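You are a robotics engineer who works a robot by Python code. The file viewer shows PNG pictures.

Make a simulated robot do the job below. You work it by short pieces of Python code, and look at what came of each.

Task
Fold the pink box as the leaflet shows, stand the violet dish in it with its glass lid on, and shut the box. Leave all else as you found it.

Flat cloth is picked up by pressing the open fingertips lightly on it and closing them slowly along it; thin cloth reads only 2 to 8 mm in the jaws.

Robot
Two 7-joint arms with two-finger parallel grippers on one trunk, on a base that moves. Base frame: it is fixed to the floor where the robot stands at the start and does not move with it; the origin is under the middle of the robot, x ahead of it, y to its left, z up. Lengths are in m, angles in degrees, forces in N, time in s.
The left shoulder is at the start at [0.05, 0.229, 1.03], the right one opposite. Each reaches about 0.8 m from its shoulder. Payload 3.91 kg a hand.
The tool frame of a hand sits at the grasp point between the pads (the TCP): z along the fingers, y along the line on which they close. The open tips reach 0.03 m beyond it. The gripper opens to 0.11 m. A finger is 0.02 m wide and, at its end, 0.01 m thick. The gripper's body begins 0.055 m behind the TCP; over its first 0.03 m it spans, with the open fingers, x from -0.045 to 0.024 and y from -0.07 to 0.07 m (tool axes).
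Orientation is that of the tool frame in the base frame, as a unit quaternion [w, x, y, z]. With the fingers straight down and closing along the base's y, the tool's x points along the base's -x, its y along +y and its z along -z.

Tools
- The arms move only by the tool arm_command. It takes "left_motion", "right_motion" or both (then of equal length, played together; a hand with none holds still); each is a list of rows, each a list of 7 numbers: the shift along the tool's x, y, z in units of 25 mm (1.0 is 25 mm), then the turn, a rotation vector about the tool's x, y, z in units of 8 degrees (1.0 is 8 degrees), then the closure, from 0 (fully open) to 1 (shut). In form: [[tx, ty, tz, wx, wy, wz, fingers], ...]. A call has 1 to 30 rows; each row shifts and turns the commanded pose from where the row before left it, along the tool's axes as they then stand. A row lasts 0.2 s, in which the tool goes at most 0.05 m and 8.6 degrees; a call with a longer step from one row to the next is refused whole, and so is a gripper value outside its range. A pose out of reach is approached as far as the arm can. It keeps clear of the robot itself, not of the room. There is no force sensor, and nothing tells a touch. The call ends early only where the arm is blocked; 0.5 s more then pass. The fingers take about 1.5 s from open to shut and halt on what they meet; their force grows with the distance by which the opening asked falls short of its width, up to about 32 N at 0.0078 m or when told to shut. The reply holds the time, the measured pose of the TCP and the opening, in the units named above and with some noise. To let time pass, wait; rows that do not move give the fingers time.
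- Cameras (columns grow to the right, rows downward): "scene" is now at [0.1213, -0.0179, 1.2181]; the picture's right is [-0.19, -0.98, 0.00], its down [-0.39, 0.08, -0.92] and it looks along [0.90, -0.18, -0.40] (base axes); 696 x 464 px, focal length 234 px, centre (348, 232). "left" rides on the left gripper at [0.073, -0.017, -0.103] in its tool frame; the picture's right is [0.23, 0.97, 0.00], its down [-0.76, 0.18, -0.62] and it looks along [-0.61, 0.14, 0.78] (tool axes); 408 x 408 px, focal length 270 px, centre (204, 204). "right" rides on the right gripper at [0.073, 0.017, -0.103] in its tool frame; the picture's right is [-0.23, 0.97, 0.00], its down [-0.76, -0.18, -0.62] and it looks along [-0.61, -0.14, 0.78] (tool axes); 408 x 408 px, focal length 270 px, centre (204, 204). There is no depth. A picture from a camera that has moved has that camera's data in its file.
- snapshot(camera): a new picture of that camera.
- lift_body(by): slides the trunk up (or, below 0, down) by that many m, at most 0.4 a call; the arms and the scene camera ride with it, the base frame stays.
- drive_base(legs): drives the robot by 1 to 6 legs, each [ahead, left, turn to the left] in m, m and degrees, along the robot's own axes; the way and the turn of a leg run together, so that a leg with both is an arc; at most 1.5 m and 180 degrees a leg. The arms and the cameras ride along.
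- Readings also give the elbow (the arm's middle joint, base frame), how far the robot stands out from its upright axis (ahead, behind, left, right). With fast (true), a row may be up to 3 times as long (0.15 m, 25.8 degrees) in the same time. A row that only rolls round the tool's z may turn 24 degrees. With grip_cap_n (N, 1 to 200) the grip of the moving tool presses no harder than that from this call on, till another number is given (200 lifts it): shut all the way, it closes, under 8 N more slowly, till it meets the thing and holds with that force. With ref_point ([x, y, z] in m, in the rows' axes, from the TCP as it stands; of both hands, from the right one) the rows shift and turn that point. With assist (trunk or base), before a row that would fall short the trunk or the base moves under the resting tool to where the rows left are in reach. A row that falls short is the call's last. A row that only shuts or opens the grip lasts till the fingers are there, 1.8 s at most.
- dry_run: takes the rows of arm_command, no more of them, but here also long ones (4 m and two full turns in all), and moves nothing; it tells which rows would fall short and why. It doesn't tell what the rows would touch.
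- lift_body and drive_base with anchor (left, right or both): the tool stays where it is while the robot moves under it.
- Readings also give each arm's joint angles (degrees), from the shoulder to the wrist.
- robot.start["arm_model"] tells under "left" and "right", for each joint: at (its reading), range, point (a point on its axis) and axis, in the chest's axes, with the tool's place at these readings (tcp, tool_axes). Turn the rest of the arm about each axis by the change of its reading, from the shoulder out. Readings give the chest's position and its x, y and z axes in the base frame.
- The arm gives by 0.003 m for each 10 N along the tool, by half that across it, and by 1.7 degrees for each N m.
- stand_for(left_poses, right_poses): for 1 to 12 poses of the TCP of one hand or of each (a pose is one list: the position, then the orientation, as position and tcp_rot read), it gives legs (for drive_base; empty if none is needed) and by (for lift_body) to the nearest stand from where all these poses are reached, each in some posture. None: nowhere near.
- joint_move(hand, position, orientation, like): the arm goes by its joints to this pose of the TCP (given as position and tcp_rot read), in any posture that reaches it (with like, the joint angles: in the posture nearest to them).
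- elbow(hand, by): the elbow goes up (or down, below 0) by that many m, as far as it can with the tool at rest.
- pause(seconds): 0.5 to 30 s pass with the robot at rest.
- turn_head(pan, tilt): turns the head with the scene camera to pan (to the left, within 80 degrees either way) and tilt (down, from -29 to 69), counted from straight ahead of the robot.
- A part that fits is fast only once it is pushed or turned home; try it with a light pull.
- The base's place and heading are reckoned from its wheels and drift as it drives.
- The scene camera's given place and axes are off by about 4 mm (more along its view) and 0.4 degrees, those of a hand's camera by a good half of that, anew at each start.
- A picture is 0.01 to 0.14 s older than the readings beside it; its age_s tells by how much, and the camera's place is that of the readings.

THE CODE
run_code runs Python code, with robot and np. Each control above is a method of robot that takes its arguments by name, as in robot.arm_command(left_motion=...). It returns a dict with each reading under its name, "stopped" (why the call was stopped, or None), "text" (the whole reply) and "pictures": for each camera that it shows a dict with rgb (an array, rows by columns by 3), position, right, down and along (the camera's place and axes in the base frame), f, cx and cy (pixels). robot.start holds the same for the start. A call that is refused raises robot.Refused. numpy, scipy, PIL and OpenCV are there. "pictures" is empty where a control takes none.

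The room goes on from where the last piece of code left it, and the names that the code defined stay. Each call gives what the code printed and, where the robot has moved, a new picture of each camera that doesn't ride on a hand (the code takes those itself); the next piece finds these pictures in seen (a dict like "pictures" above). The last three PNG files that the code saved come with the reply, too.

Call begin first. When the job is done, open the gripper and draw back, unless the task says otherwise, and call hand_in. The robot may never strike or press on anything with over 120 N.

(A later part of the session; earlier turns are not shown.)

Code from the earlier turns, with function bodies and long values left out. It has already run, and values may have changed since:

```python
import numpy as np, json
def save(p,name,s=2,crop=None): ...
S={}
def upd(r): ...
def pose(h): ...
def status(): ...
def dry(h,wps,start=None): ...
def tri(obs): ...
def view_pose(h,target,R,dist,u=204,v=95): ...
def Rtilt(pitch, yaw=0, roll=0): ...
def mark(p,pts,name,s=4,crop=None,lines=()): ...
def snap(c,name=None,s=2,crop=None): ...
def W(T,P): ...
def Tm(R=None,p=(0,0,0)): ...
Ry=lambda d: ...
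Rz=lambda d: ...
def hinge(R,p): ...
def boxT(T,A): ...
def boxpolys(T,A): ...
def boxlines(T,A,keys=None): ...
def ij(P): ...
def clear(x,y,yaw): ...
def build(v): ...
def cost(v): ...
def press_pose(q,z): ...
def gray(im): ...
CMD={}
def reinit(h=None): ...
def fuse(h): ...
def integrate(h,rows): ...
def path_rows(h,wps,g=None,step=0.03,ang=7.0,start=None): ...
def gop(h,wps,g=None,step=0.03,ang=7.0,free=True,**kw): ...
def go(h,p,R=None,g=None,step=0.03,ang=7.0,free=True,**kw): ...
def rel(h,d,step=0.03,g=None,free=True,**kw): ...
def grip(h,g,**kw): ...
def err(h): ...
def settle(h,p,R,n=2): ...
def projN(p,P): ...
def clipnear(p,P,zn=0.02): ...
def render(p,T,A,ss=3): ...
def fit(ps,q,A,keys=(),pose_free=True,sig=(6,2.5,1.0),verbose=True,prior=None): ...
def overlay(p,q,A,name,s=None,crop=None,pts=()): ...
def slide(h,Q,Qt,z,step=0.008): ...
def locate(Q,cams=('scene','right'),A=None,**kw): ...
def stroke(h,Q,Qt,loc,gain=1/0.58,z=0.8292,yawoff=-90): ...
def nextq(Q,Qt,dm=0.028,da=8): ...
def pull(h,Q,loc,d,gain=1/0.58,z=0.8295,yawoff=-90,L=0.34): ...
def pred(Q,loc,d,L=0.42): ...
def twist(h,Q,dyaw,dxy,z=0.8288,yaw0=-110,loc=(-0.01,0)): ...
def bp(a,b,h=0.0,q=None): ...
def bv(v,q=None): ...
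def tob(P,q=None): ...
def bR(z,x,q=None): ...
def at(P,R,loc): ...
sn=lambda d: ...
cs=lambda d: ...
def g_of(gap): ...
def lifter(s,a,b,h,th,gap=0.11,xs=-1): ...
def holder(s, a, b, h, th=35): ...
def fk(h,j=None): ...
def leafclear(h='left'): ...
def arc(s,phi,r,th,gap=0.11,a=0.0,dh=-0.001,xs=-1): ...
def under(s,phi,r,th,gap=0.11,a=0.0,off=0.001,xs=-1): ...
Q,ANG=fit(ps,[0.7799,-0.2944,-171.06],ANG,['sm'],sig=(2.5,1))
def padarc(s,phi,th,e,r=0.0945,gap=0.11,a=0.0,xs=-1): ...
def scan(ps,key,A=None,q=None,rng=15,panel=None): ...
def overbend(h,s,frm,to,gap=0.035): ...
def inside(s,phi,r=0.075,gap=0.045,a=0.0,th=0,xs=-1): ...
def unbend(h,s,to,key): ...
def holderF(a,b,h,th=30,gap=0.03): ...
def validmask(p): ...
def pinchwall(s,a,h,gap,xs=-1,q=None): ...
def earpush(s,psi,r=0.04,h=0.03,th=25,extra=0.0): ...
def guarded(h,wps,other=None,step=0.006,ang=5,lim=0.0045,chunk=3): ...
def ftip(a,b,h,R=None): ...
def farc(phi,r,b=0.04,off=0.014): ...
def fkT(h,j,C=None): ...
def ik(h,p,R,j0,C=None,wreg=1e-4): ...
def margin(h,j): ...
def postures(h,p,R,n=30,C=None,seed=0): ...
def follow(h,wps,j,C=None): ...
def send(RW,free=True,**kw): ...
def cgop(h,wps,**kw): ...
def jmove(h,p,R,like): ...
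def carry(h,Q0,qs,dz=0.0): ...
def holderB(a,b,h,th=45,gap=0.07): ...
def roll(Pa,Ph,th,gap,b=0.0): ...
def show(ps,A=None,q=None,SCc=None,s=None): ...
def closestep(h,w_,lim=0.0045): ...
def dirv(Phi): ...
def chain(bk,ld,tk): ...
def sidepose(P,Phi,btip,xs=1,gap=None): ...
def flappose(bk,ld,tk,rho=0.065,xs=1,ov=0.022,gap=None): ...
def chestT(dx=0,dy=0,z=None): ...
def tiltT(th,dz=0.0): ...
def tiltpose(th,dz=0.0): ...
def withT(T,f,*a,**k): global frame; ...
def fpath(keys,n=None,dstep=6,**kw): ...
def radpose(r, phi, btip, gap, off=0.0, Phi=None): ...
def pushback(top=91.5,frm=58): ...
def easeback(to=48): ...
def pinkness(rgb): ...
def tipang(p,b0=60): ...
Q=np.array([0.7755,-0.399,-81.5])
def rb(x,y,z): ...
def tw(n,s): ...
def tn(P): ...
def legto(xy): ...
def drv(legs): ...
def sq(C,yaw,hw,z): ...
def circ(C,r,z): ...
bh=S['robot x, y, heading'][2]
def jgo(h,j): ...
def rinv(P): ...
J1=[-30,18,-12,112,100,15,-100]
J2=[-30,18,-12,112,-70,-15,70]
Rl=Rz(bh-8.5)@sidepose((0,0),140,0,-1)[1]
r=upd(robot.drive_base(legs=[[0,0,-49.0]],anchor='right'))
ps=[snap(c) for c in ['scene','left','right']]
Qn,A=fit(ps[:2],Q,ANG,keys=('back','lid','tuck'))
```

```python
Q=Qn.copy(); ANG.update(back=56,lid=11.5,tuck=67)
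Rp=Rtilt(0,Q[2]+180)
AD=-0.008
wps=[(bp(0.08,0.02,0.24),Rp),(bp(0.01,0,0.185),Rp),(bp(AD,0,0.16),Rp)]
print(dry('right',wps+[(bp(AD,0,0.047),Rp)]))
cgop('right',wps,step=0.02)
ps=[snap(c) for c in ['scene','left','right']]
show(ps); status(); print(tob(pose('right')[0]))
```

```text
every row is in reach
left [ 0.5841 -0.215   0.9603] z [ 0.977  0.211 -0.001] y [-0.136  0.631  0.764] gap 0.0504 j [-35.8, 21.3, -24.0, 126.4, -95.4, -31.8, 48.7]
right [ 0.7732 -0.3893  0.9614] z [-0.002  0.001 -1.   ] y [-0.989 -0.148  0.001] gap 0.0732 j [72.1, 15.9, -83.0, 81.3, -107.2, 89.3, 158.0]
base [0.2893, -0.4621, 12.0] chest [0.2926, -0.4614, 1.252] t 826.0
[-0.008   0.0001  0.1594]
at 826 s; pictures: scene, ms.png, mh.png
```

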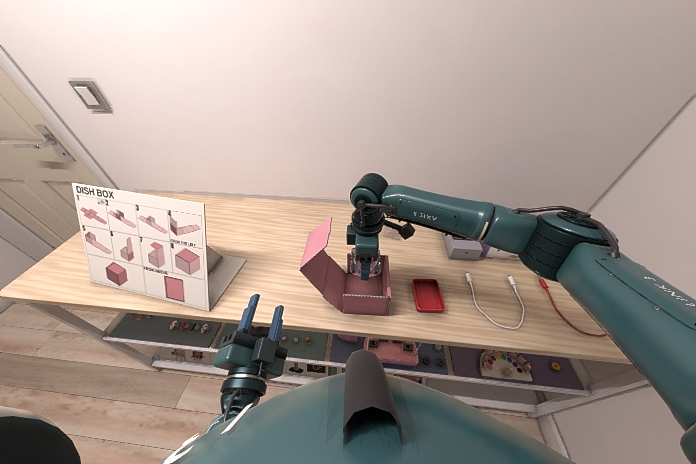

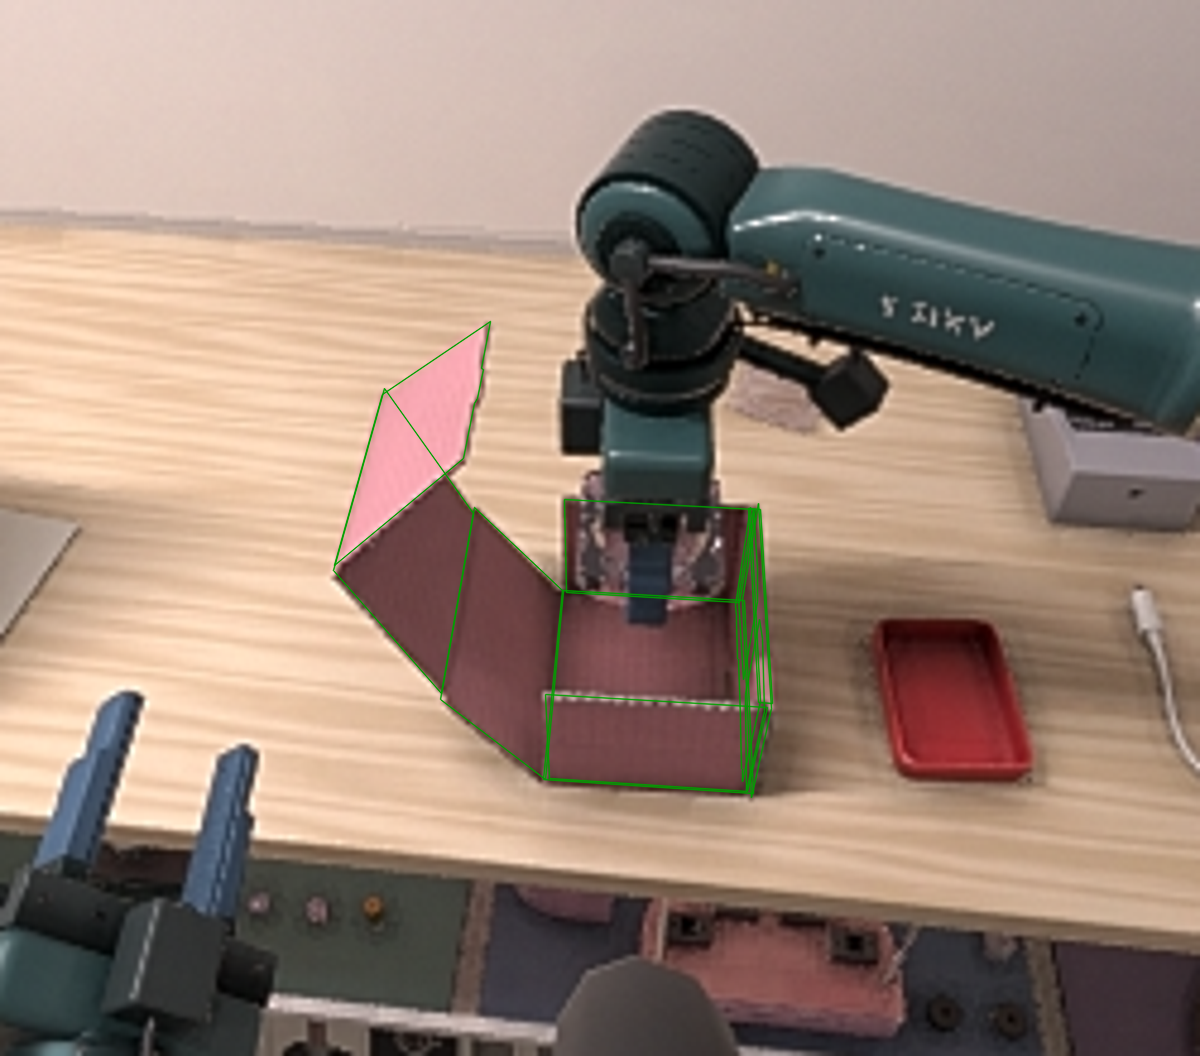

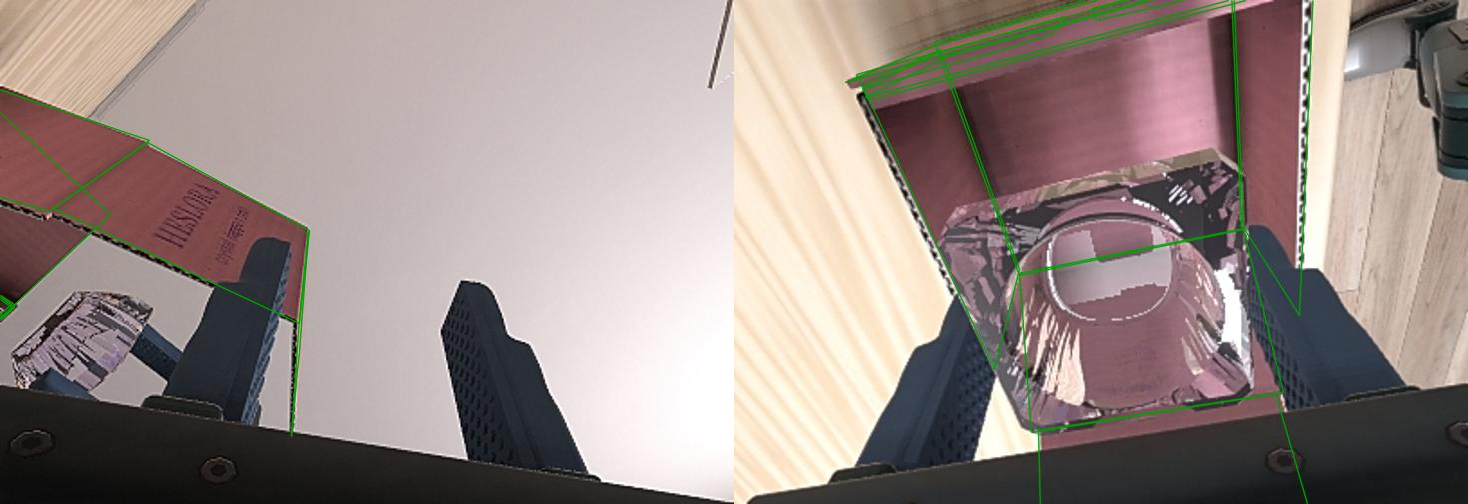

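```python
print(guarded('right',[(bp(AD,0.001,0.075),Rp)],step=0.01))
print(err('right'))
for hh in (0.06,0.053,0.050,0.048,0.047):
    gop('right',[(bp(AD,0.001,hh),Rp)],step=0.004,free=False); print(hh,tob(pose('right')[0]),S['right_finger_gap'])
ps=[snap(c) for c in ['scene','left','right']]
show(ps); status()
```

```text
True
(array([-1. , -1.2,  0.6]), array([ 0.1,  0.1, -0.2]))
0.06 [-0.0089  0.0019  0.0616] 0.0732
0.053 [-0.0075  0.002   0.0548] 0.0732
0.05 [-0.0081  0.0015  0.0508] 0.0732
0.048 [-0.0073  0.0016  0.0489] 0.0732
0.047 [-0.0079  0.0012  0.0491] 0.0732
left [ 0.584  -0.2149  0.9603] z [ 0.977  0.211 -0.001] y [-0.136  0.631  0.764] gap 0.0504 j [-35.8, 21.3, -24.0, 126.4, -95.4, -31.8, 48.7]
right [ 0.7743 -0.3892  0.8511] z [-0.001 -0.002 -1.   ] y [-0.99  -0.14   0.002] gap 0.0732 j [62.9, 12.0, -87.8, 69.5, -113.9, 77.8, 153.8]
base [0.2893, -0.4621, 12.0] chest [0.2925, -0.4613, 1.252] t 833.3
at 833 s; pictures: scene, ms.png, mh.png
```

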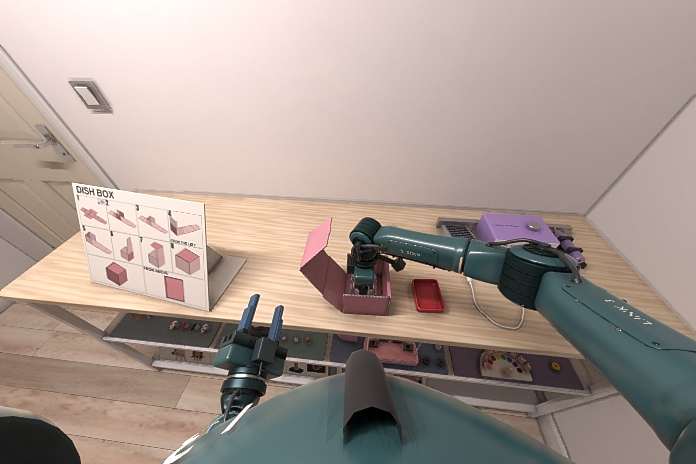

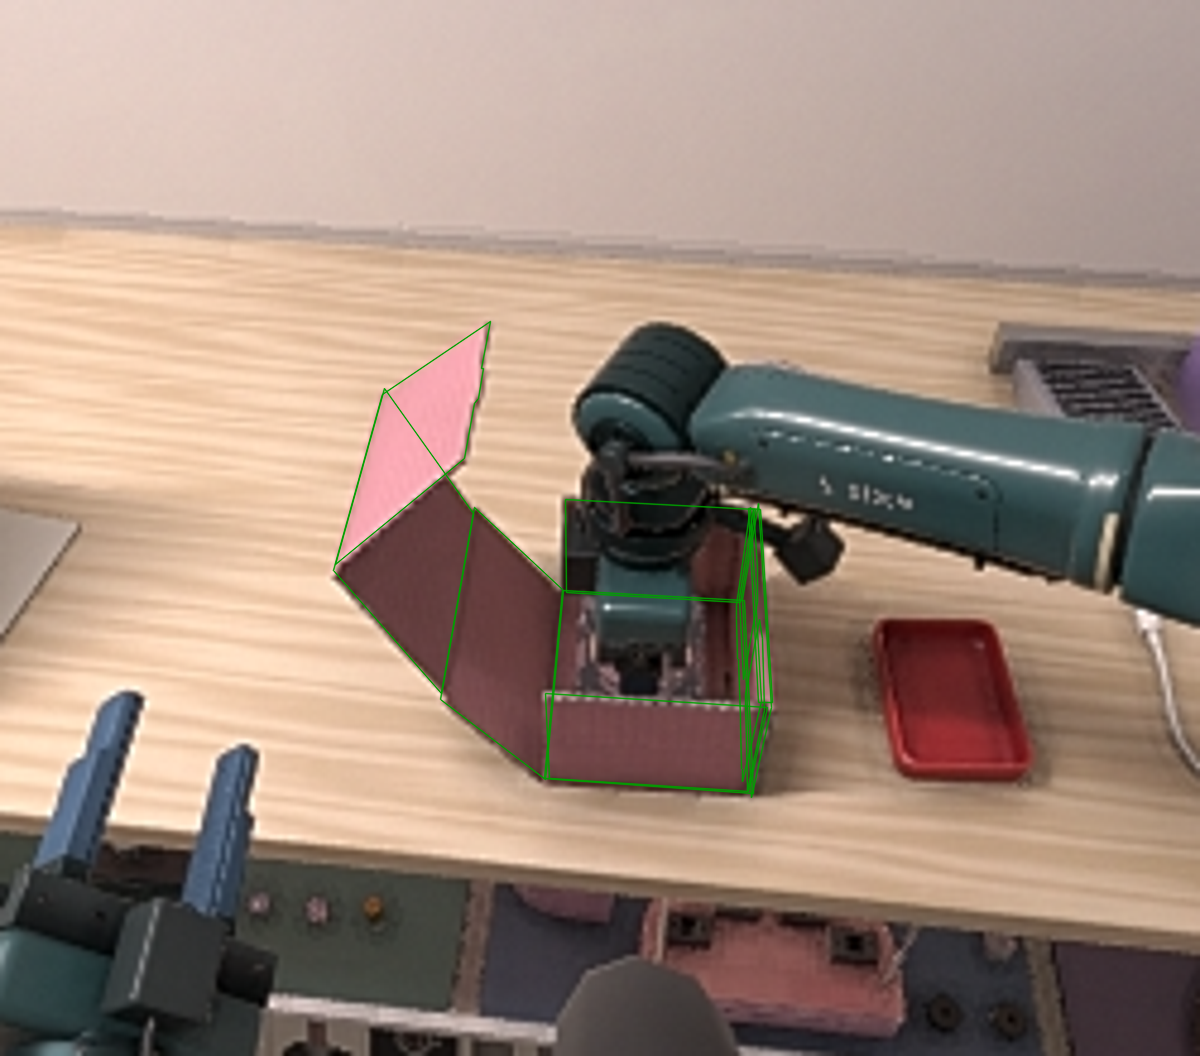

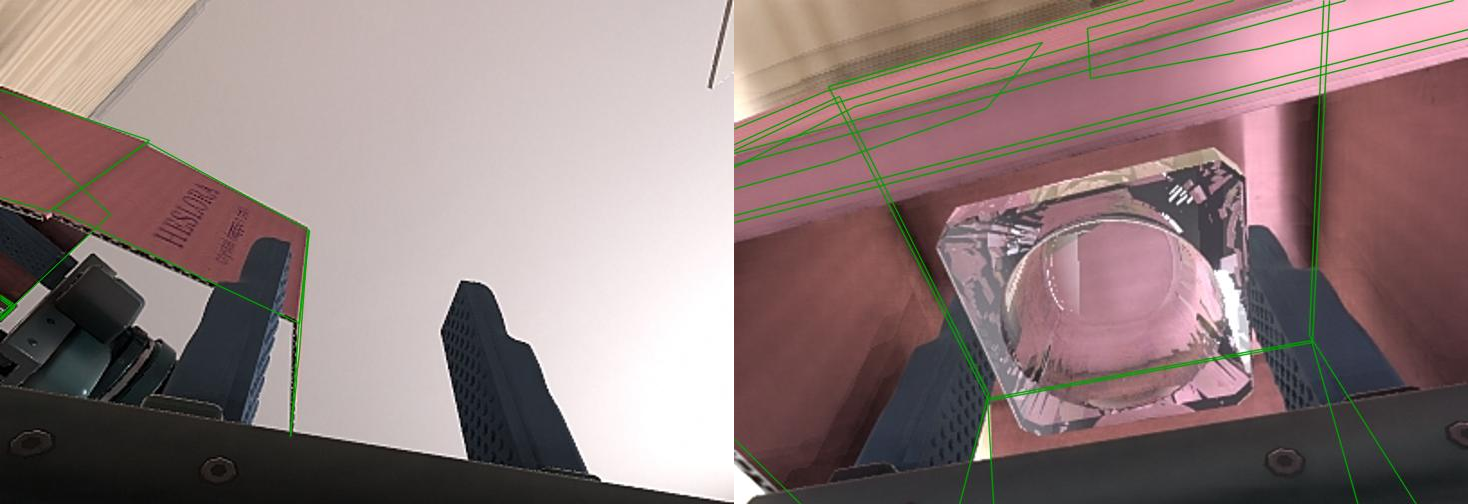

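```python
gop('right',[(bp(AD,0.001,0.046),Rp)],step=0.004,free=False); print(tob(pose('right')[0]))
grip('right',g_of(0.084)); print(tob(pose('right')[0]),S['right_finger_gap'])
da=snap('right')
print(guarded('right',[(bp(AD,0.001,0.10),Rp)],step=0.008))
db=snap('right')
cgop('right',[(bp(AD+0.005,0.001,0.16),Rp)],step=0.02)
ps=[snap(c) for c in ['scene','left','right']]
show(ps); status()
DCb=bp(AD,0.001)[:2]
mark(db,[],'r.png',3,(0,0,408,280),sq(DCb,Q[2],0.0367,0.844)+circ(DCb,0.03,0.844))
```

```text
[-0.008   0.0012  0.049 ]
[-0.0073  0.0015  0.045 ] 0.0841
True
left [ 0.584  -0.2149  0.9603] z [ 0.977  0.211 -0.001] y [-0.136  0.631  0.764] gap 0.0504 j [-35.8, 21.3, -24.0, 126.4, -95.4, -31.8, 48.7]
right [ 0.7762 -0.3931  0.9621] z [ 0. -0. -1.] y [-0.99 -0.14  0.  ] gap 0.0841 j [71.8, 16.3, -82.3, 81.5, -107.6, 89.8, 158.1]
base [0.2893, -0.4621, 12.0] chest [0.2925, -0.4613, 1.252] t 838.3
at 838 s; pictures: scene, ms.png, mh.png, r.png
```

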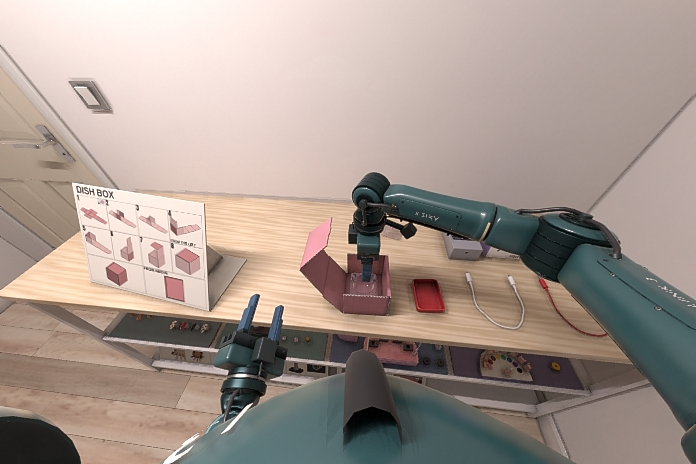

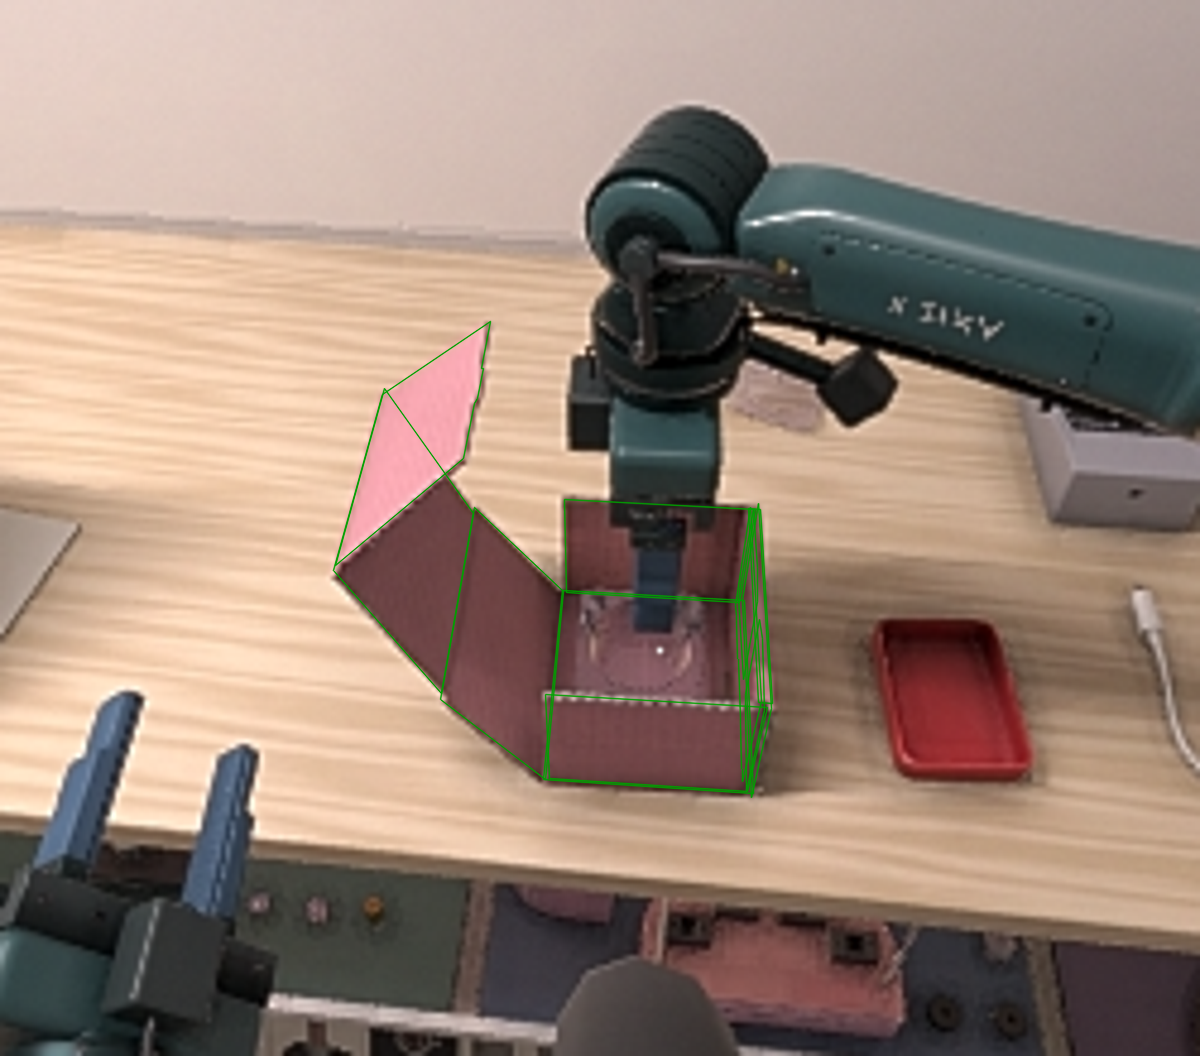

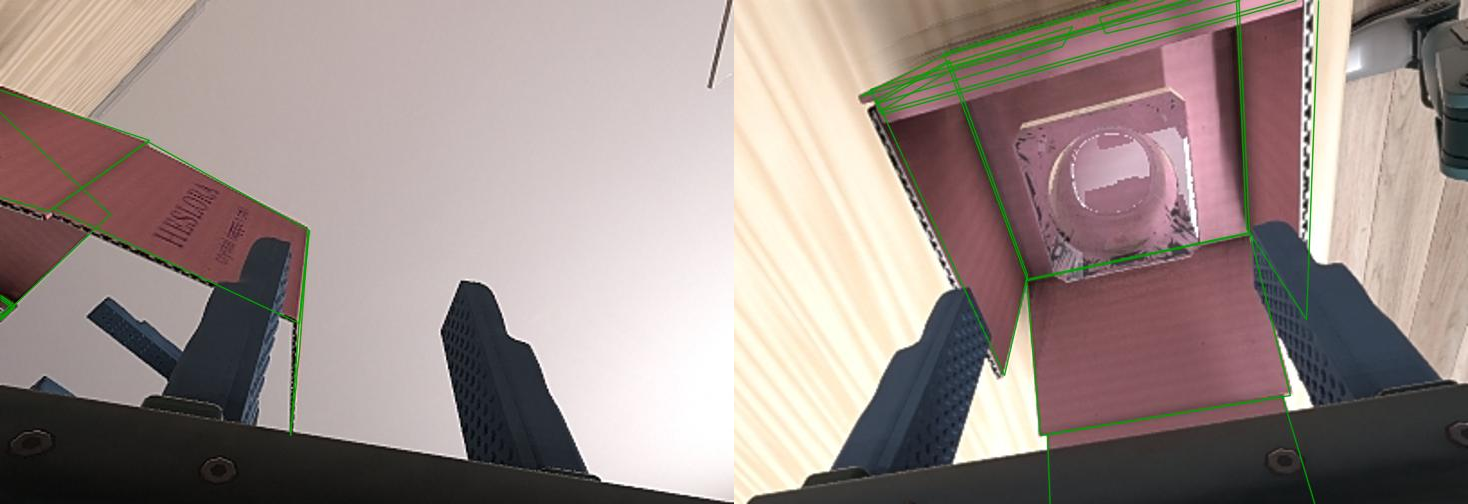

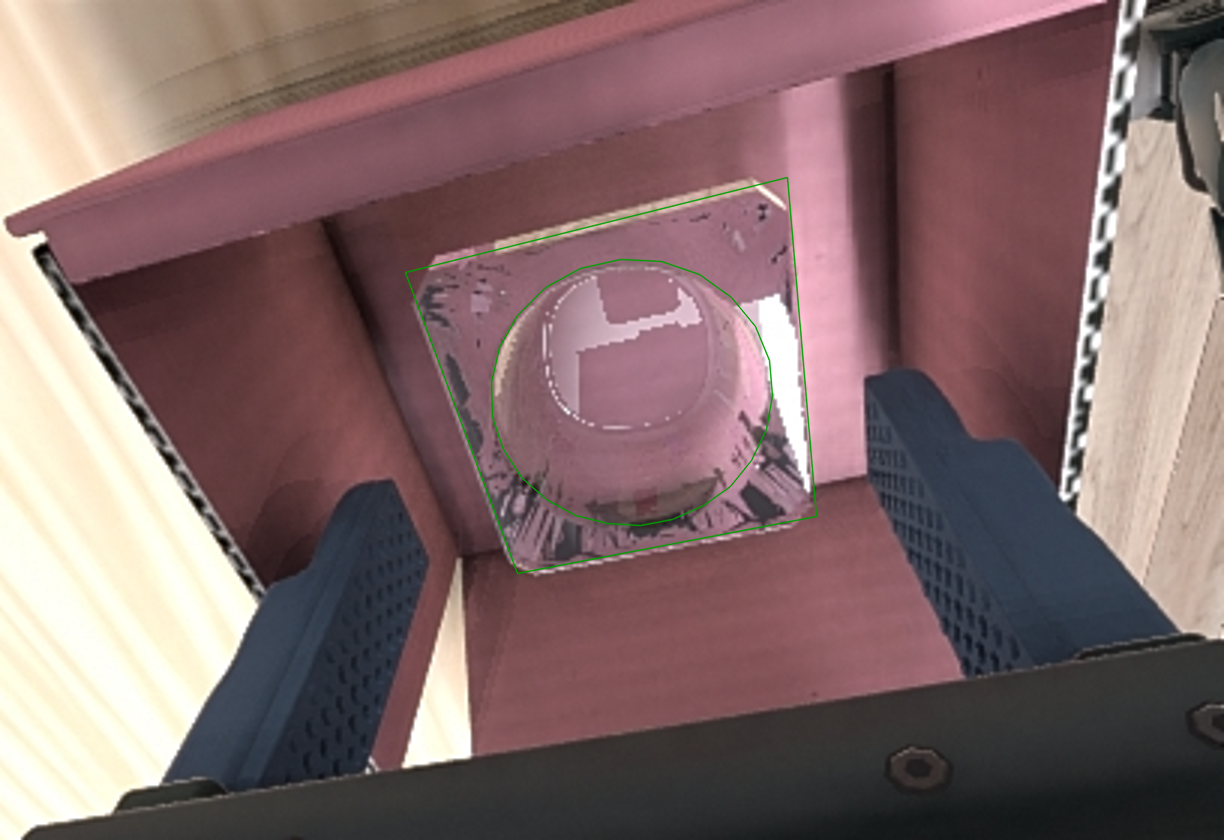

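```python
cgop('right',[(bp(0.06,0,0.20),Rp),(bp(0.12,0.05,0.22),Rtilt(0,150),g_of(0.06)),(bp(0.12,0.06,0.22),Rtilt(10,10,180))])
cgop('left',[(rb(0.33,0.20,0.95),CMD['left'][1])])
drv([legto(tw(-0.275,-0.39))])
LP=np.array([1.05,-0.455,0.815])
Rv=Rtilt(22,12,180); pv=view_pose('right',LP,Rv,0.26,v=130); print(pv)
t=dry('right',[(pv,Rv)]); print(t); status(); print(tn(pose('left')[0]))
```

```text
stopped in leg 1: the robot was blocked (the scanner: something stands in the base's way); the commanded pose is now the measured one [0.3736, -0.4239, 12.1] [-0.2855 -0.3937] [0.614, 0.295, 0.423, 0.458] [0.3757, -0.4223, 1.2513]
[ 1.0258 -0.4664  0.9511]
every row is in reach
left [ 0.6549 -0.1585  0.9507] z [ 0.977  0.211 -0.001] y [-0.136  0.631  0.764] gap 0.0504 j [-37.9, 25.7, -22.7, 125.4, -99.1, -33.9, 56.6]
right [ 0.9354 -0.4696  1.0235] z [ 0.176  0.027 -0.984] y [ 0.172 -0.985  0.003] gap 0.06 j [79.9, 35.5, -83.0, 90.0, -106.8, 85.5, 56.5]
base [0.3736, -0.4239, 12.1] chest [0.3757, -0.4223, 1.2513] t 847.7
[ 0.0244 -0.1624]
at 848 s; pictures: scene
```

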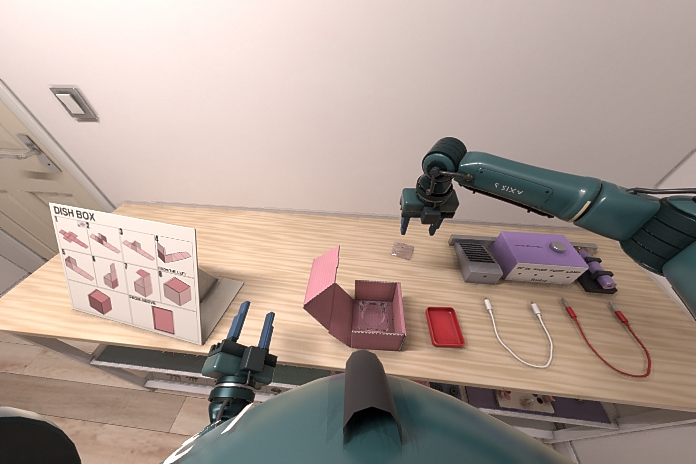

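```python
cgop('right',[(pv,Rv)])
g1=snap('right'); save(g1,'r.png',5,(90,30,320,220))
Rv2=Rtilt(22,12,90); pv2=view_pose('right',LP,Rv2,0.22,v=130); print(pv2, Rv2[:,0])
Rv3=Rtilt(25,12,0); pv3=view_pose('right',LP,Rv3,0.22,v=130); print(pv3)
print(dry('right',[(pv2,Rv2),(pv3,Rv3)])); status()
```

```text
[ 1.0136 -0.451   0.9079] [-0.2079  0.9781 -0.    ]
[ 0.9983 -0.4633  0.9   ]
every row is in reach
left [ 0.6548 -0.1586  0.9508] z [ 0.977  0.211 -0.001] y [-0.136  0.631  0.764] gap 0.0504 j [-37.9, 25.7, -22.7, 125.4, -99.1, -33.9, 56.5]
right [ 1.0251 -0.4684  0.9498] z [ 0.363  0.077 -0.929] y [ 0.207 -0.978 -0.001] gap 0.06 j [73.5, 29.2, -85.3, 70.4, -118.0, 66.1, 46.0]
base [0.3736, -0.4239, 12.1] chest [0.3756, -0.4223, 1.2513] t 849.0
at 849 s; pictures: scene, r.png
```

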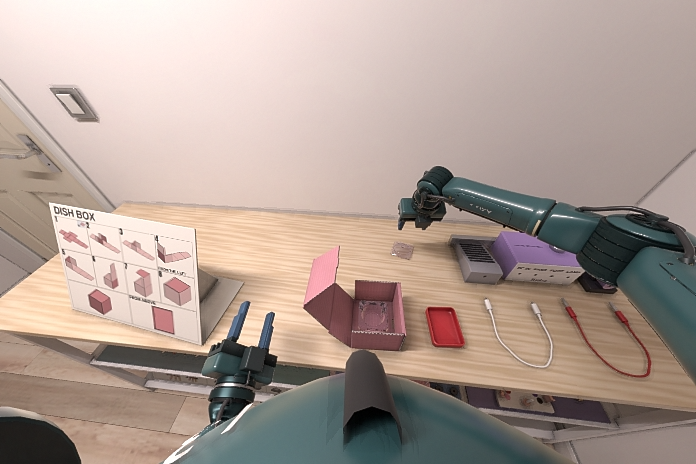

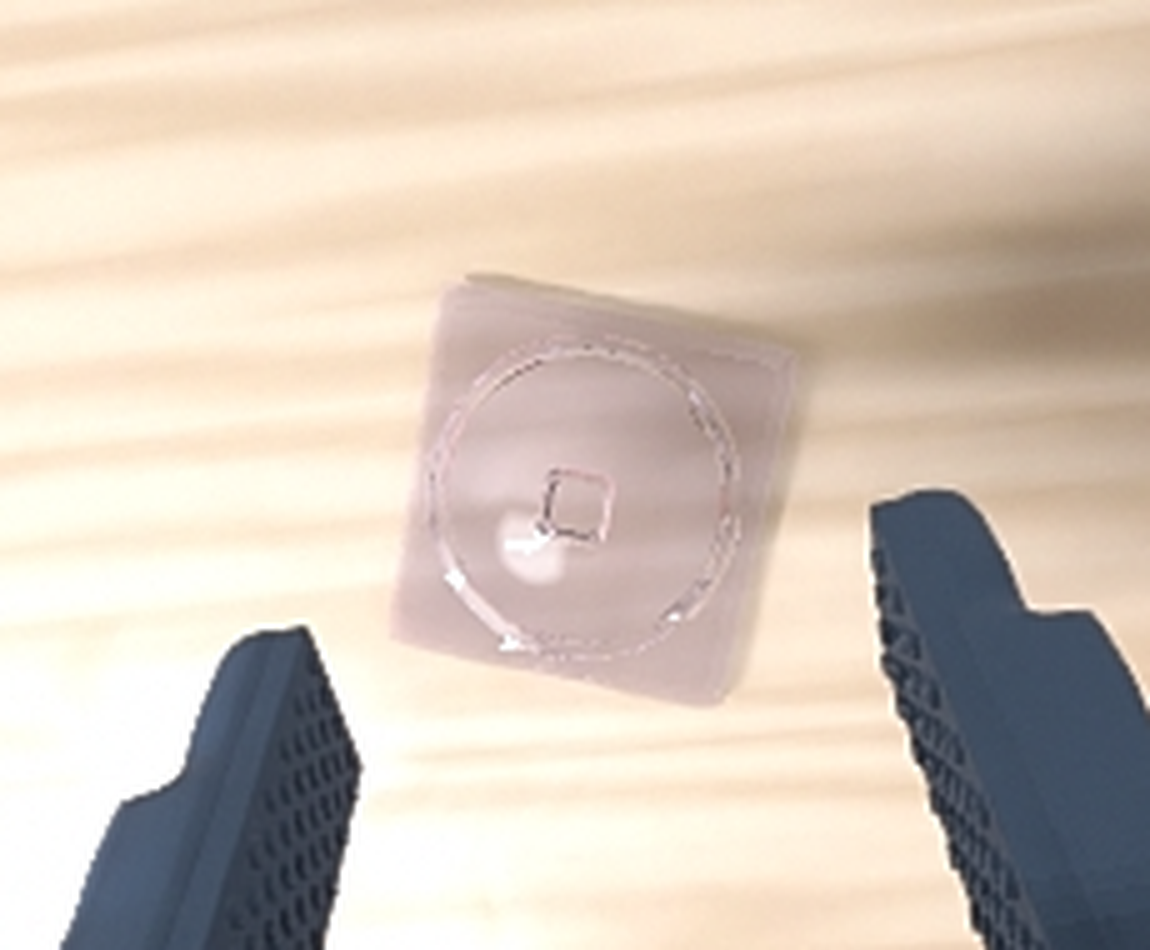

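```python
cgop('right',[(pv2+[0,0,0.01],Rv2)]); g2=snap('right')
cgop('right',[(pv3,Rv3)]); g3=snap('right')
Rv4=Rtilt(52,-5,0); pv4=np.array([0.965,-0.45,0.875])
print(dry('right',[(pv4,Rv4)]),tob(pv4-0.19*Rv4[:,2]),tob(pv4+Rv4@np.array([0.085,0.017,-0.103])))
save(g2,'r.png',5,(90,30,320,220)); save(g3,'r2.png',5,(90,30,320,220)); status()
```

```text
every row is in reach [0.0453 0.0355 0.19  ] [0.0324 0.0552 0.0694]
left [ 0.6549 -0.1585  0.9507] z [ 0.977  0.211 -0.001] y [-0.136  0.631  0.764] gap 0.0504 j [-37.7, 25.8, -23.0, 124.8, -99.7, -34.2, 57.3]
right [ 0.9982 -0.4627  0.9005] z [ 0.419  0.085 -0.904] y [-0.205  0.979 -0.003] gap 0.06 j [82.6, 27.9, -113.2, 75.7, -115.8, 48.5, -115.8]
base [0.3736, -0.4239, 12.1] chest [0.3768, -0.421, 1.2549] t 855.4
at 855 s; pictures: scene, r.png, r2.png
```

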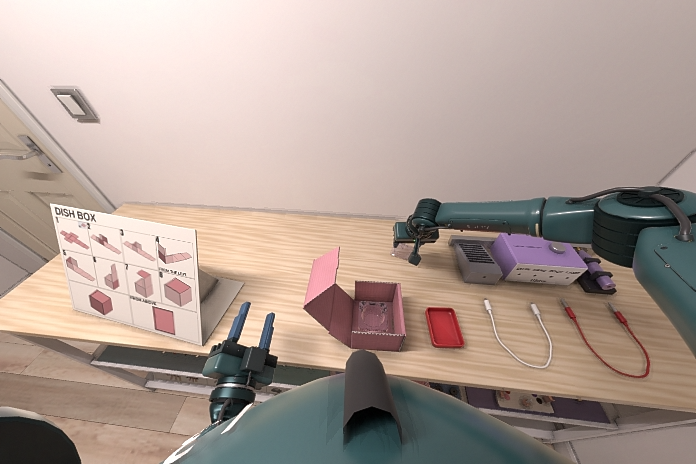

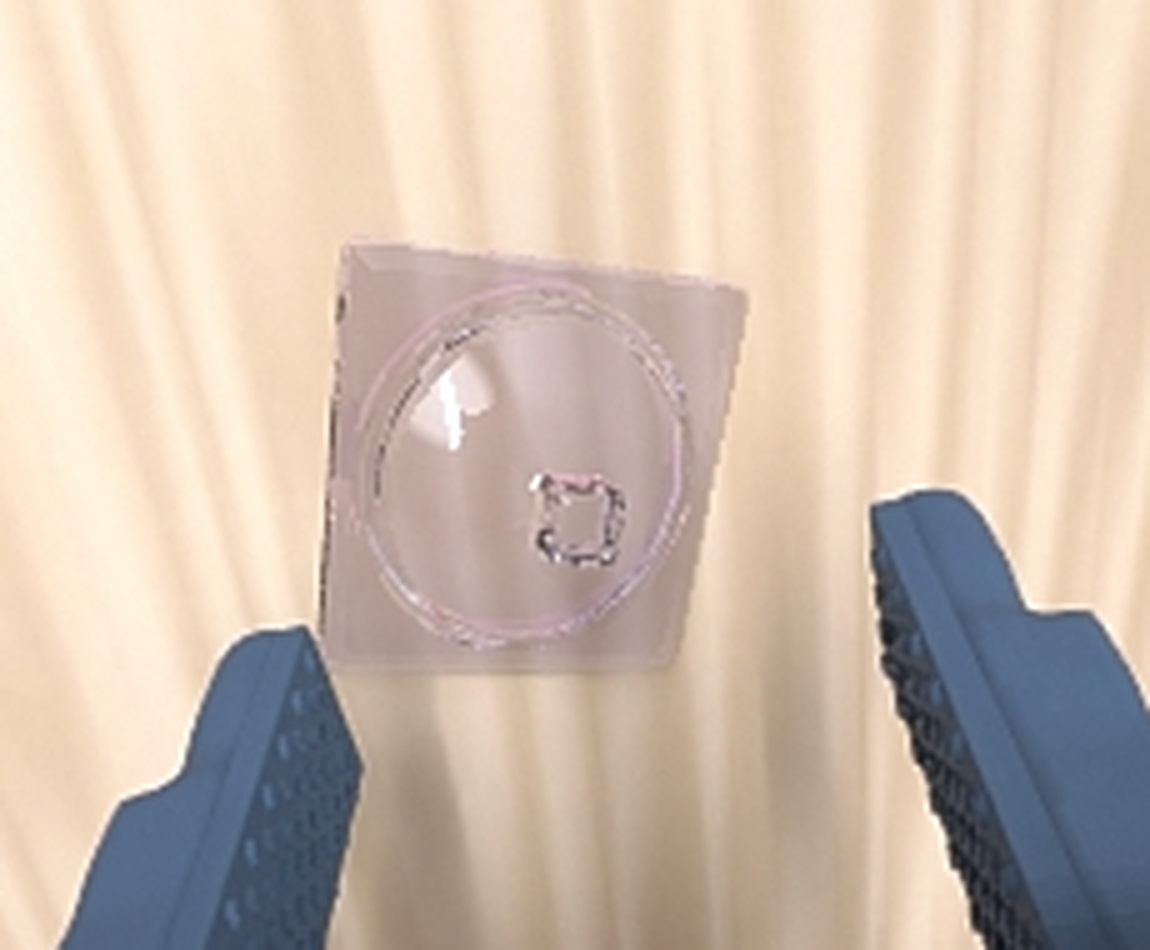

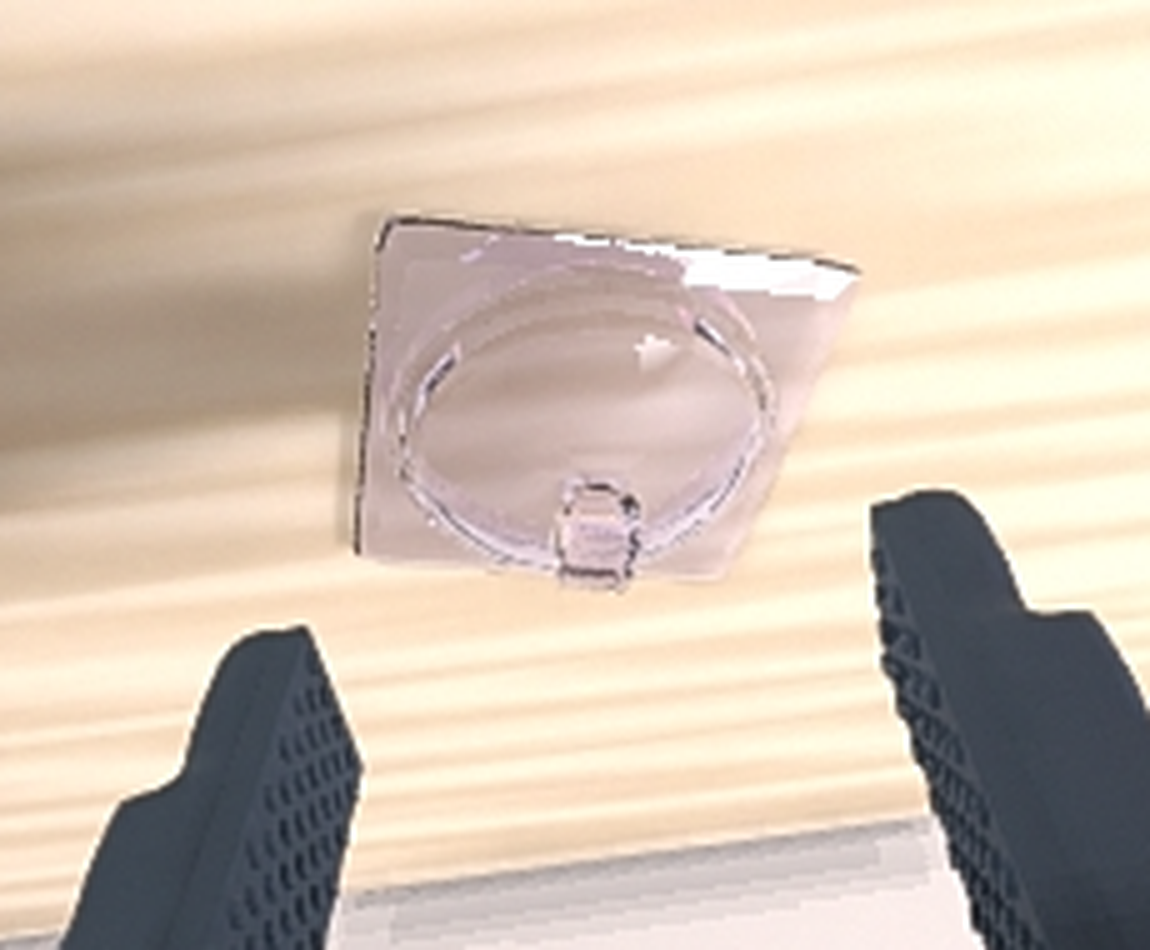

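```python
f=lambda p,c:(p,90+c[0]/5,30+c[1]/5)
Cn=[]
for cs_ in [((445,275),(751,289),(722,580)),((802,352),(674,672),(355,560)),((724,708),(320,668),(383,213)),((388,636),(342,241),(864,270)),((577,505),(583,525),(594,565))]:
    P,res=tri([f(p,c) for p,c in zip((g1,g2,g3),cs_)]); Cn.append(P); print(P,np.round(res,1).tolist())
Cn=np.array(Cn); LC=Cn[:4].mean(0); print(LC,[np.linalg.norm(Cn[i]-Cn[(i+1)%4]).round(4) for i in range(4)])
e=(Cn[0]+Cn[1]-Cn[2]-Cn[3]); e2=(Cn[0]+Cn[3]-Cn[1]-Cn[2]); print(np.degrees(np.arctan2(e[1],e[0])),np.degrees(np.arctan2(e2[1],e2[0]))-90)
LY=(np.degrees(np.arctan2(e[1],e[0]))+np.degrees(np.arctan2(e2[1],e2[0]))-90)/2
LC2=LC[:2]
L=sq(LC2,LY,0.034,LC[2])+circ(LC2,0.029,0.80)+sq(LC2,LY,0.0055,Cn[4][2])+sq(LC2,LY,0.0055,Cn[4][2]-0.012)
mark(g3,[],'r.png',7,(140,50,290,170),L); mark(g2,[],'r2.png',6,(130,60,270,180),L)
```

```text
[ 1.0853 -0.4291  0.8066] [[-0.2, -0.6], [-1.1, -0.1], [-0.2, 0.6]]
[ 1.0718 -0.4948  0.8079] [[0.3, -0.4], [-1.2, -0.8], [-0.4, 1.2]]
[ 1.006  -0.4825  0.8057] [[-0.5, -0.4], [-1.1, -0.3], [-1.1, 1.0]]
[ 1.0187 -0.4161  0.806 ] [[0.1, 0.2], [-0.1, -0.6], [-0.4, 0.3]]
[ 1.0456 -0.4556  0.8322] [[-0.1, -0.2], [0.1, 0.8], [0.6, -0.5]]
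[ 1.0454 -0.4556  0.8066] [np.float64(0.0671), np.float64(0.067), np.float64(0.0677), np.float64(0.0679)]
-10.81299734132988 -11.253056680575298
at 855 s; pictures: r.png, r2.png
```

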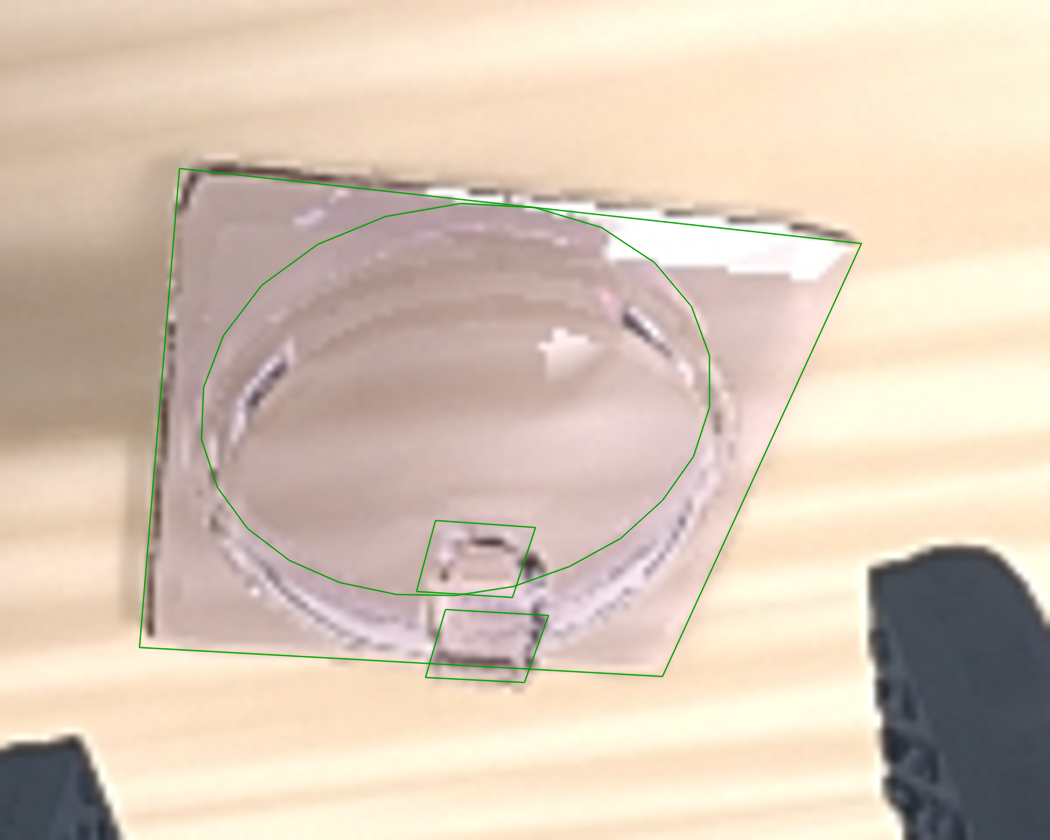

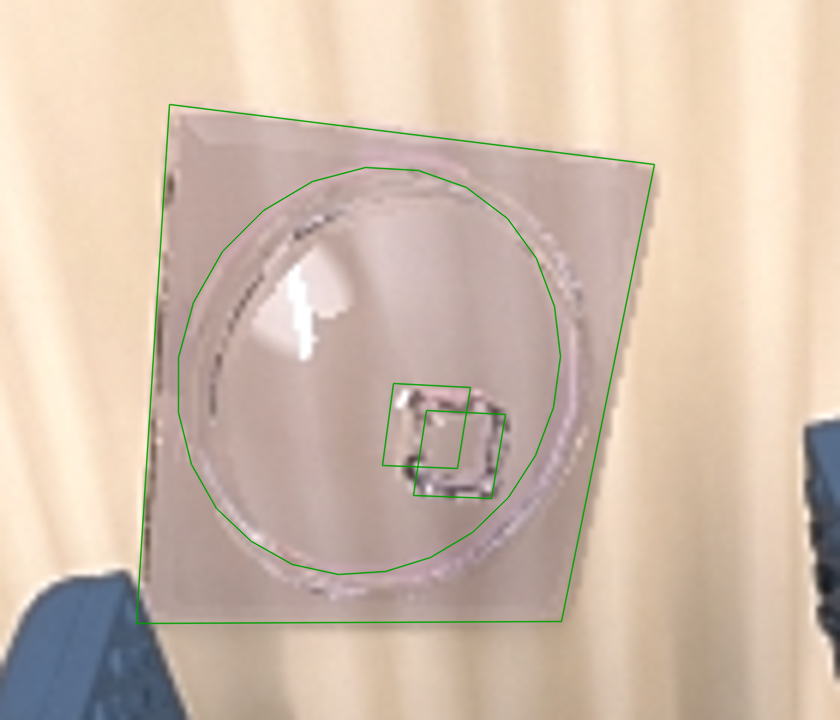

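```python
LC2=np.array([1.0455,-0.4556]); TL=16
Rk=Rtilt(TL,LY)
def tipp(P,R): return np.array(P,float)-0.03*R[:,2]
ZT=0.8235
wk=lambda z:(tipp(np.r_[LC2,z]+0.001*np.array([cs(LY),sn(LY),0]),Rk),Rk)
print(dry('right',[wk(0.86),wk(ZT)]))
cgop('right',[wk(0.87)+(g_of(0.032),)],step=0.02)
cgop('right',[wk(0.842)],step=0.01)
g4=snap('right'); print(err('right'))
L=sq(LC2,LY,0.0337,0.8066)+sq(LC2,LY,0.0055,0.832)
p_,R_=pose('right')
mark(g4,[np.r_[LC2,0.8266]],'r.png',5,(80,50,330,260),L); status()
```

```text
every row is in reach
(array([-0. ,  1.4,  0.3]), array([ 0.1, -0. , -0. ]))
left [ 0.6549 -0.1586  0.9508] z [ 0.977  0.211 -0.001] y [-0.136  0.631  0.764] gap 0.0504 j [-37.7, 25.8, -23.0, 124.8, -99.7, -34.2, 57.3]
right [ 1.0383 -0.4524  0.8712] z [ 0.272 -0.05  -0.961] y [0.192 0.981 0.003] gap 0.0316 j [75.7, 11.7, -107.1, 41.6, -99.6, 57.5, -118.8]
base [0.3736, -0.4239, 12.1] chest [0.3767, -0.421, 1.2549] t 857.7
at 858 s; pictures: scene, r.png
```

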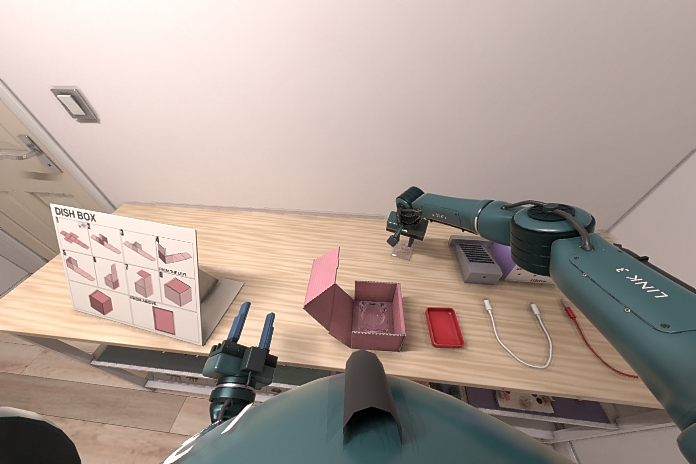

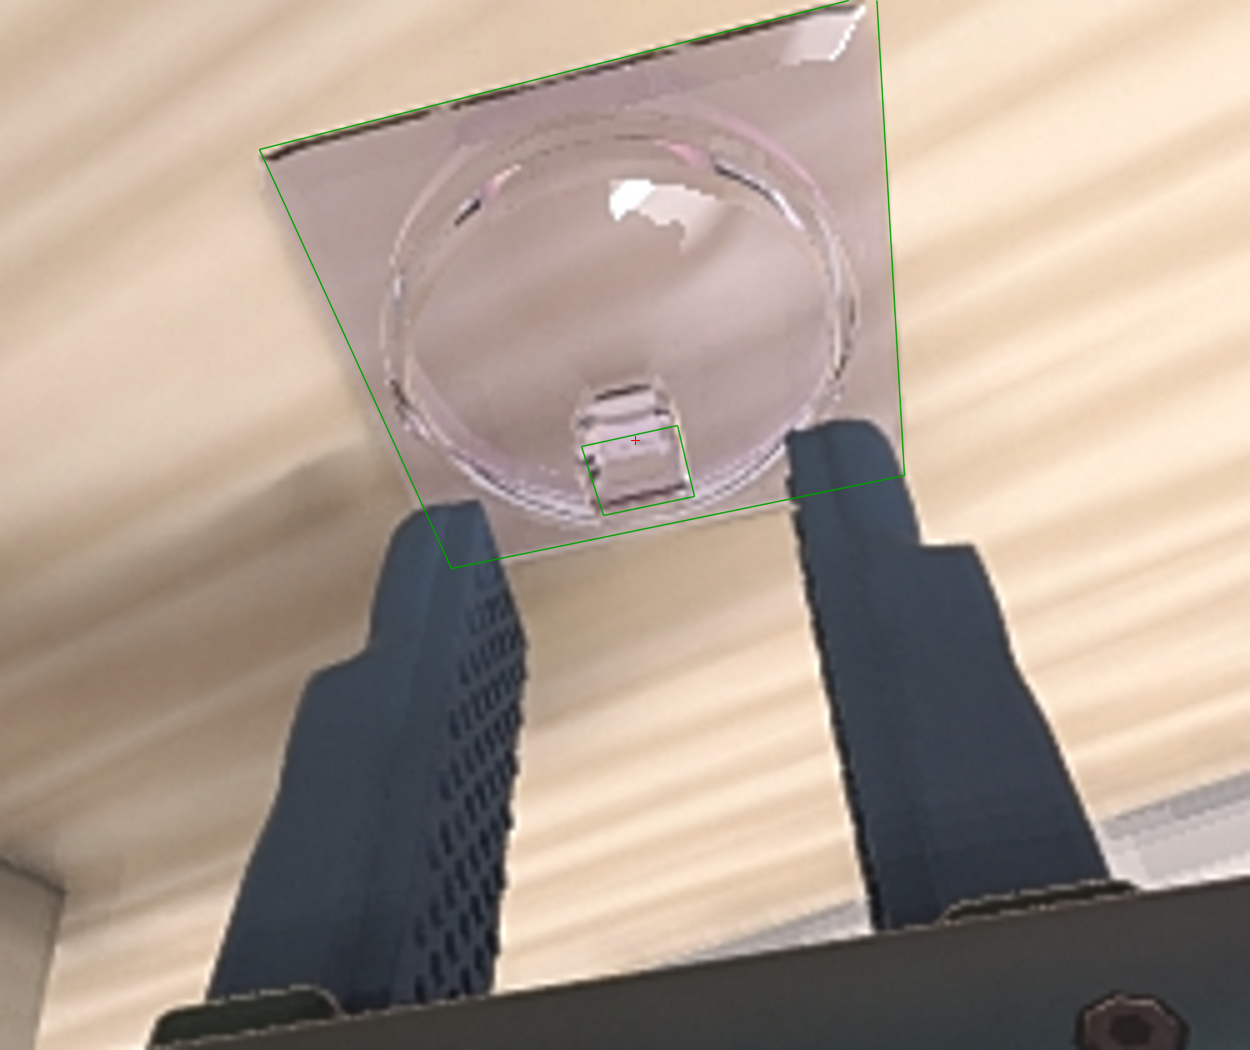

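```python
for z in (0.832,0.826,ZT):
    gop('right',[wk(z)],step=0.005,free=(z>0.83)); p_,R_=pose('right'); print(z,p_+0.03*R_[:,2])
grip('right',g_of(0.02),grip_cap_n=14)
grip('right',1.0,grip_cap_n=14)
g5=snap('right'); p_,R_=pose('right'); TIP0=p_+0.03*R_[:,2]; PG=(p_.copy(),R_.copy()); print(TIP0,S['right_finger_gap'])
cgop('right',[wk(0.85)],step=0.006)
g6=snap('right'); status()
mark(g5,[],'r.png',4,(60,40,350,290),L); save(g6,'r2.png',4,(60,40,350,290))
```

```text
0.832 [ 1.0468 -0.4571  0.8324]
0.826 [ 1.0449 -0.4546  0.8283]
0.8235 [ 1.0463 -0.4568  0.8235]
[ 1.046  -0.4564  0.8233] 0.0114
left [ 0.655  -0.1585  0.9507] z [ 0.977  0.211 -0.001] y [-0.136  0.631  0.764] gap 0.0504 j [-37.7, 25.8, -23.0, 124.8, -99.7, -34.2, 57.3]
right [ 1.0389 -0.454   0.8793] z [ 0.271 -0.056 -0.961] y [ 0.191  0.982 -0.003] gap 0.0114 j [76.7, 12.4, -107.3, 43.3, -100.0, 58.5, -117.9]
base [0.3736, -0.4239, 12.1] chest [0.3769, -0.421, 1.2549] t 863.2
at 863 s; pictures: scene, r.png, r2.png
```

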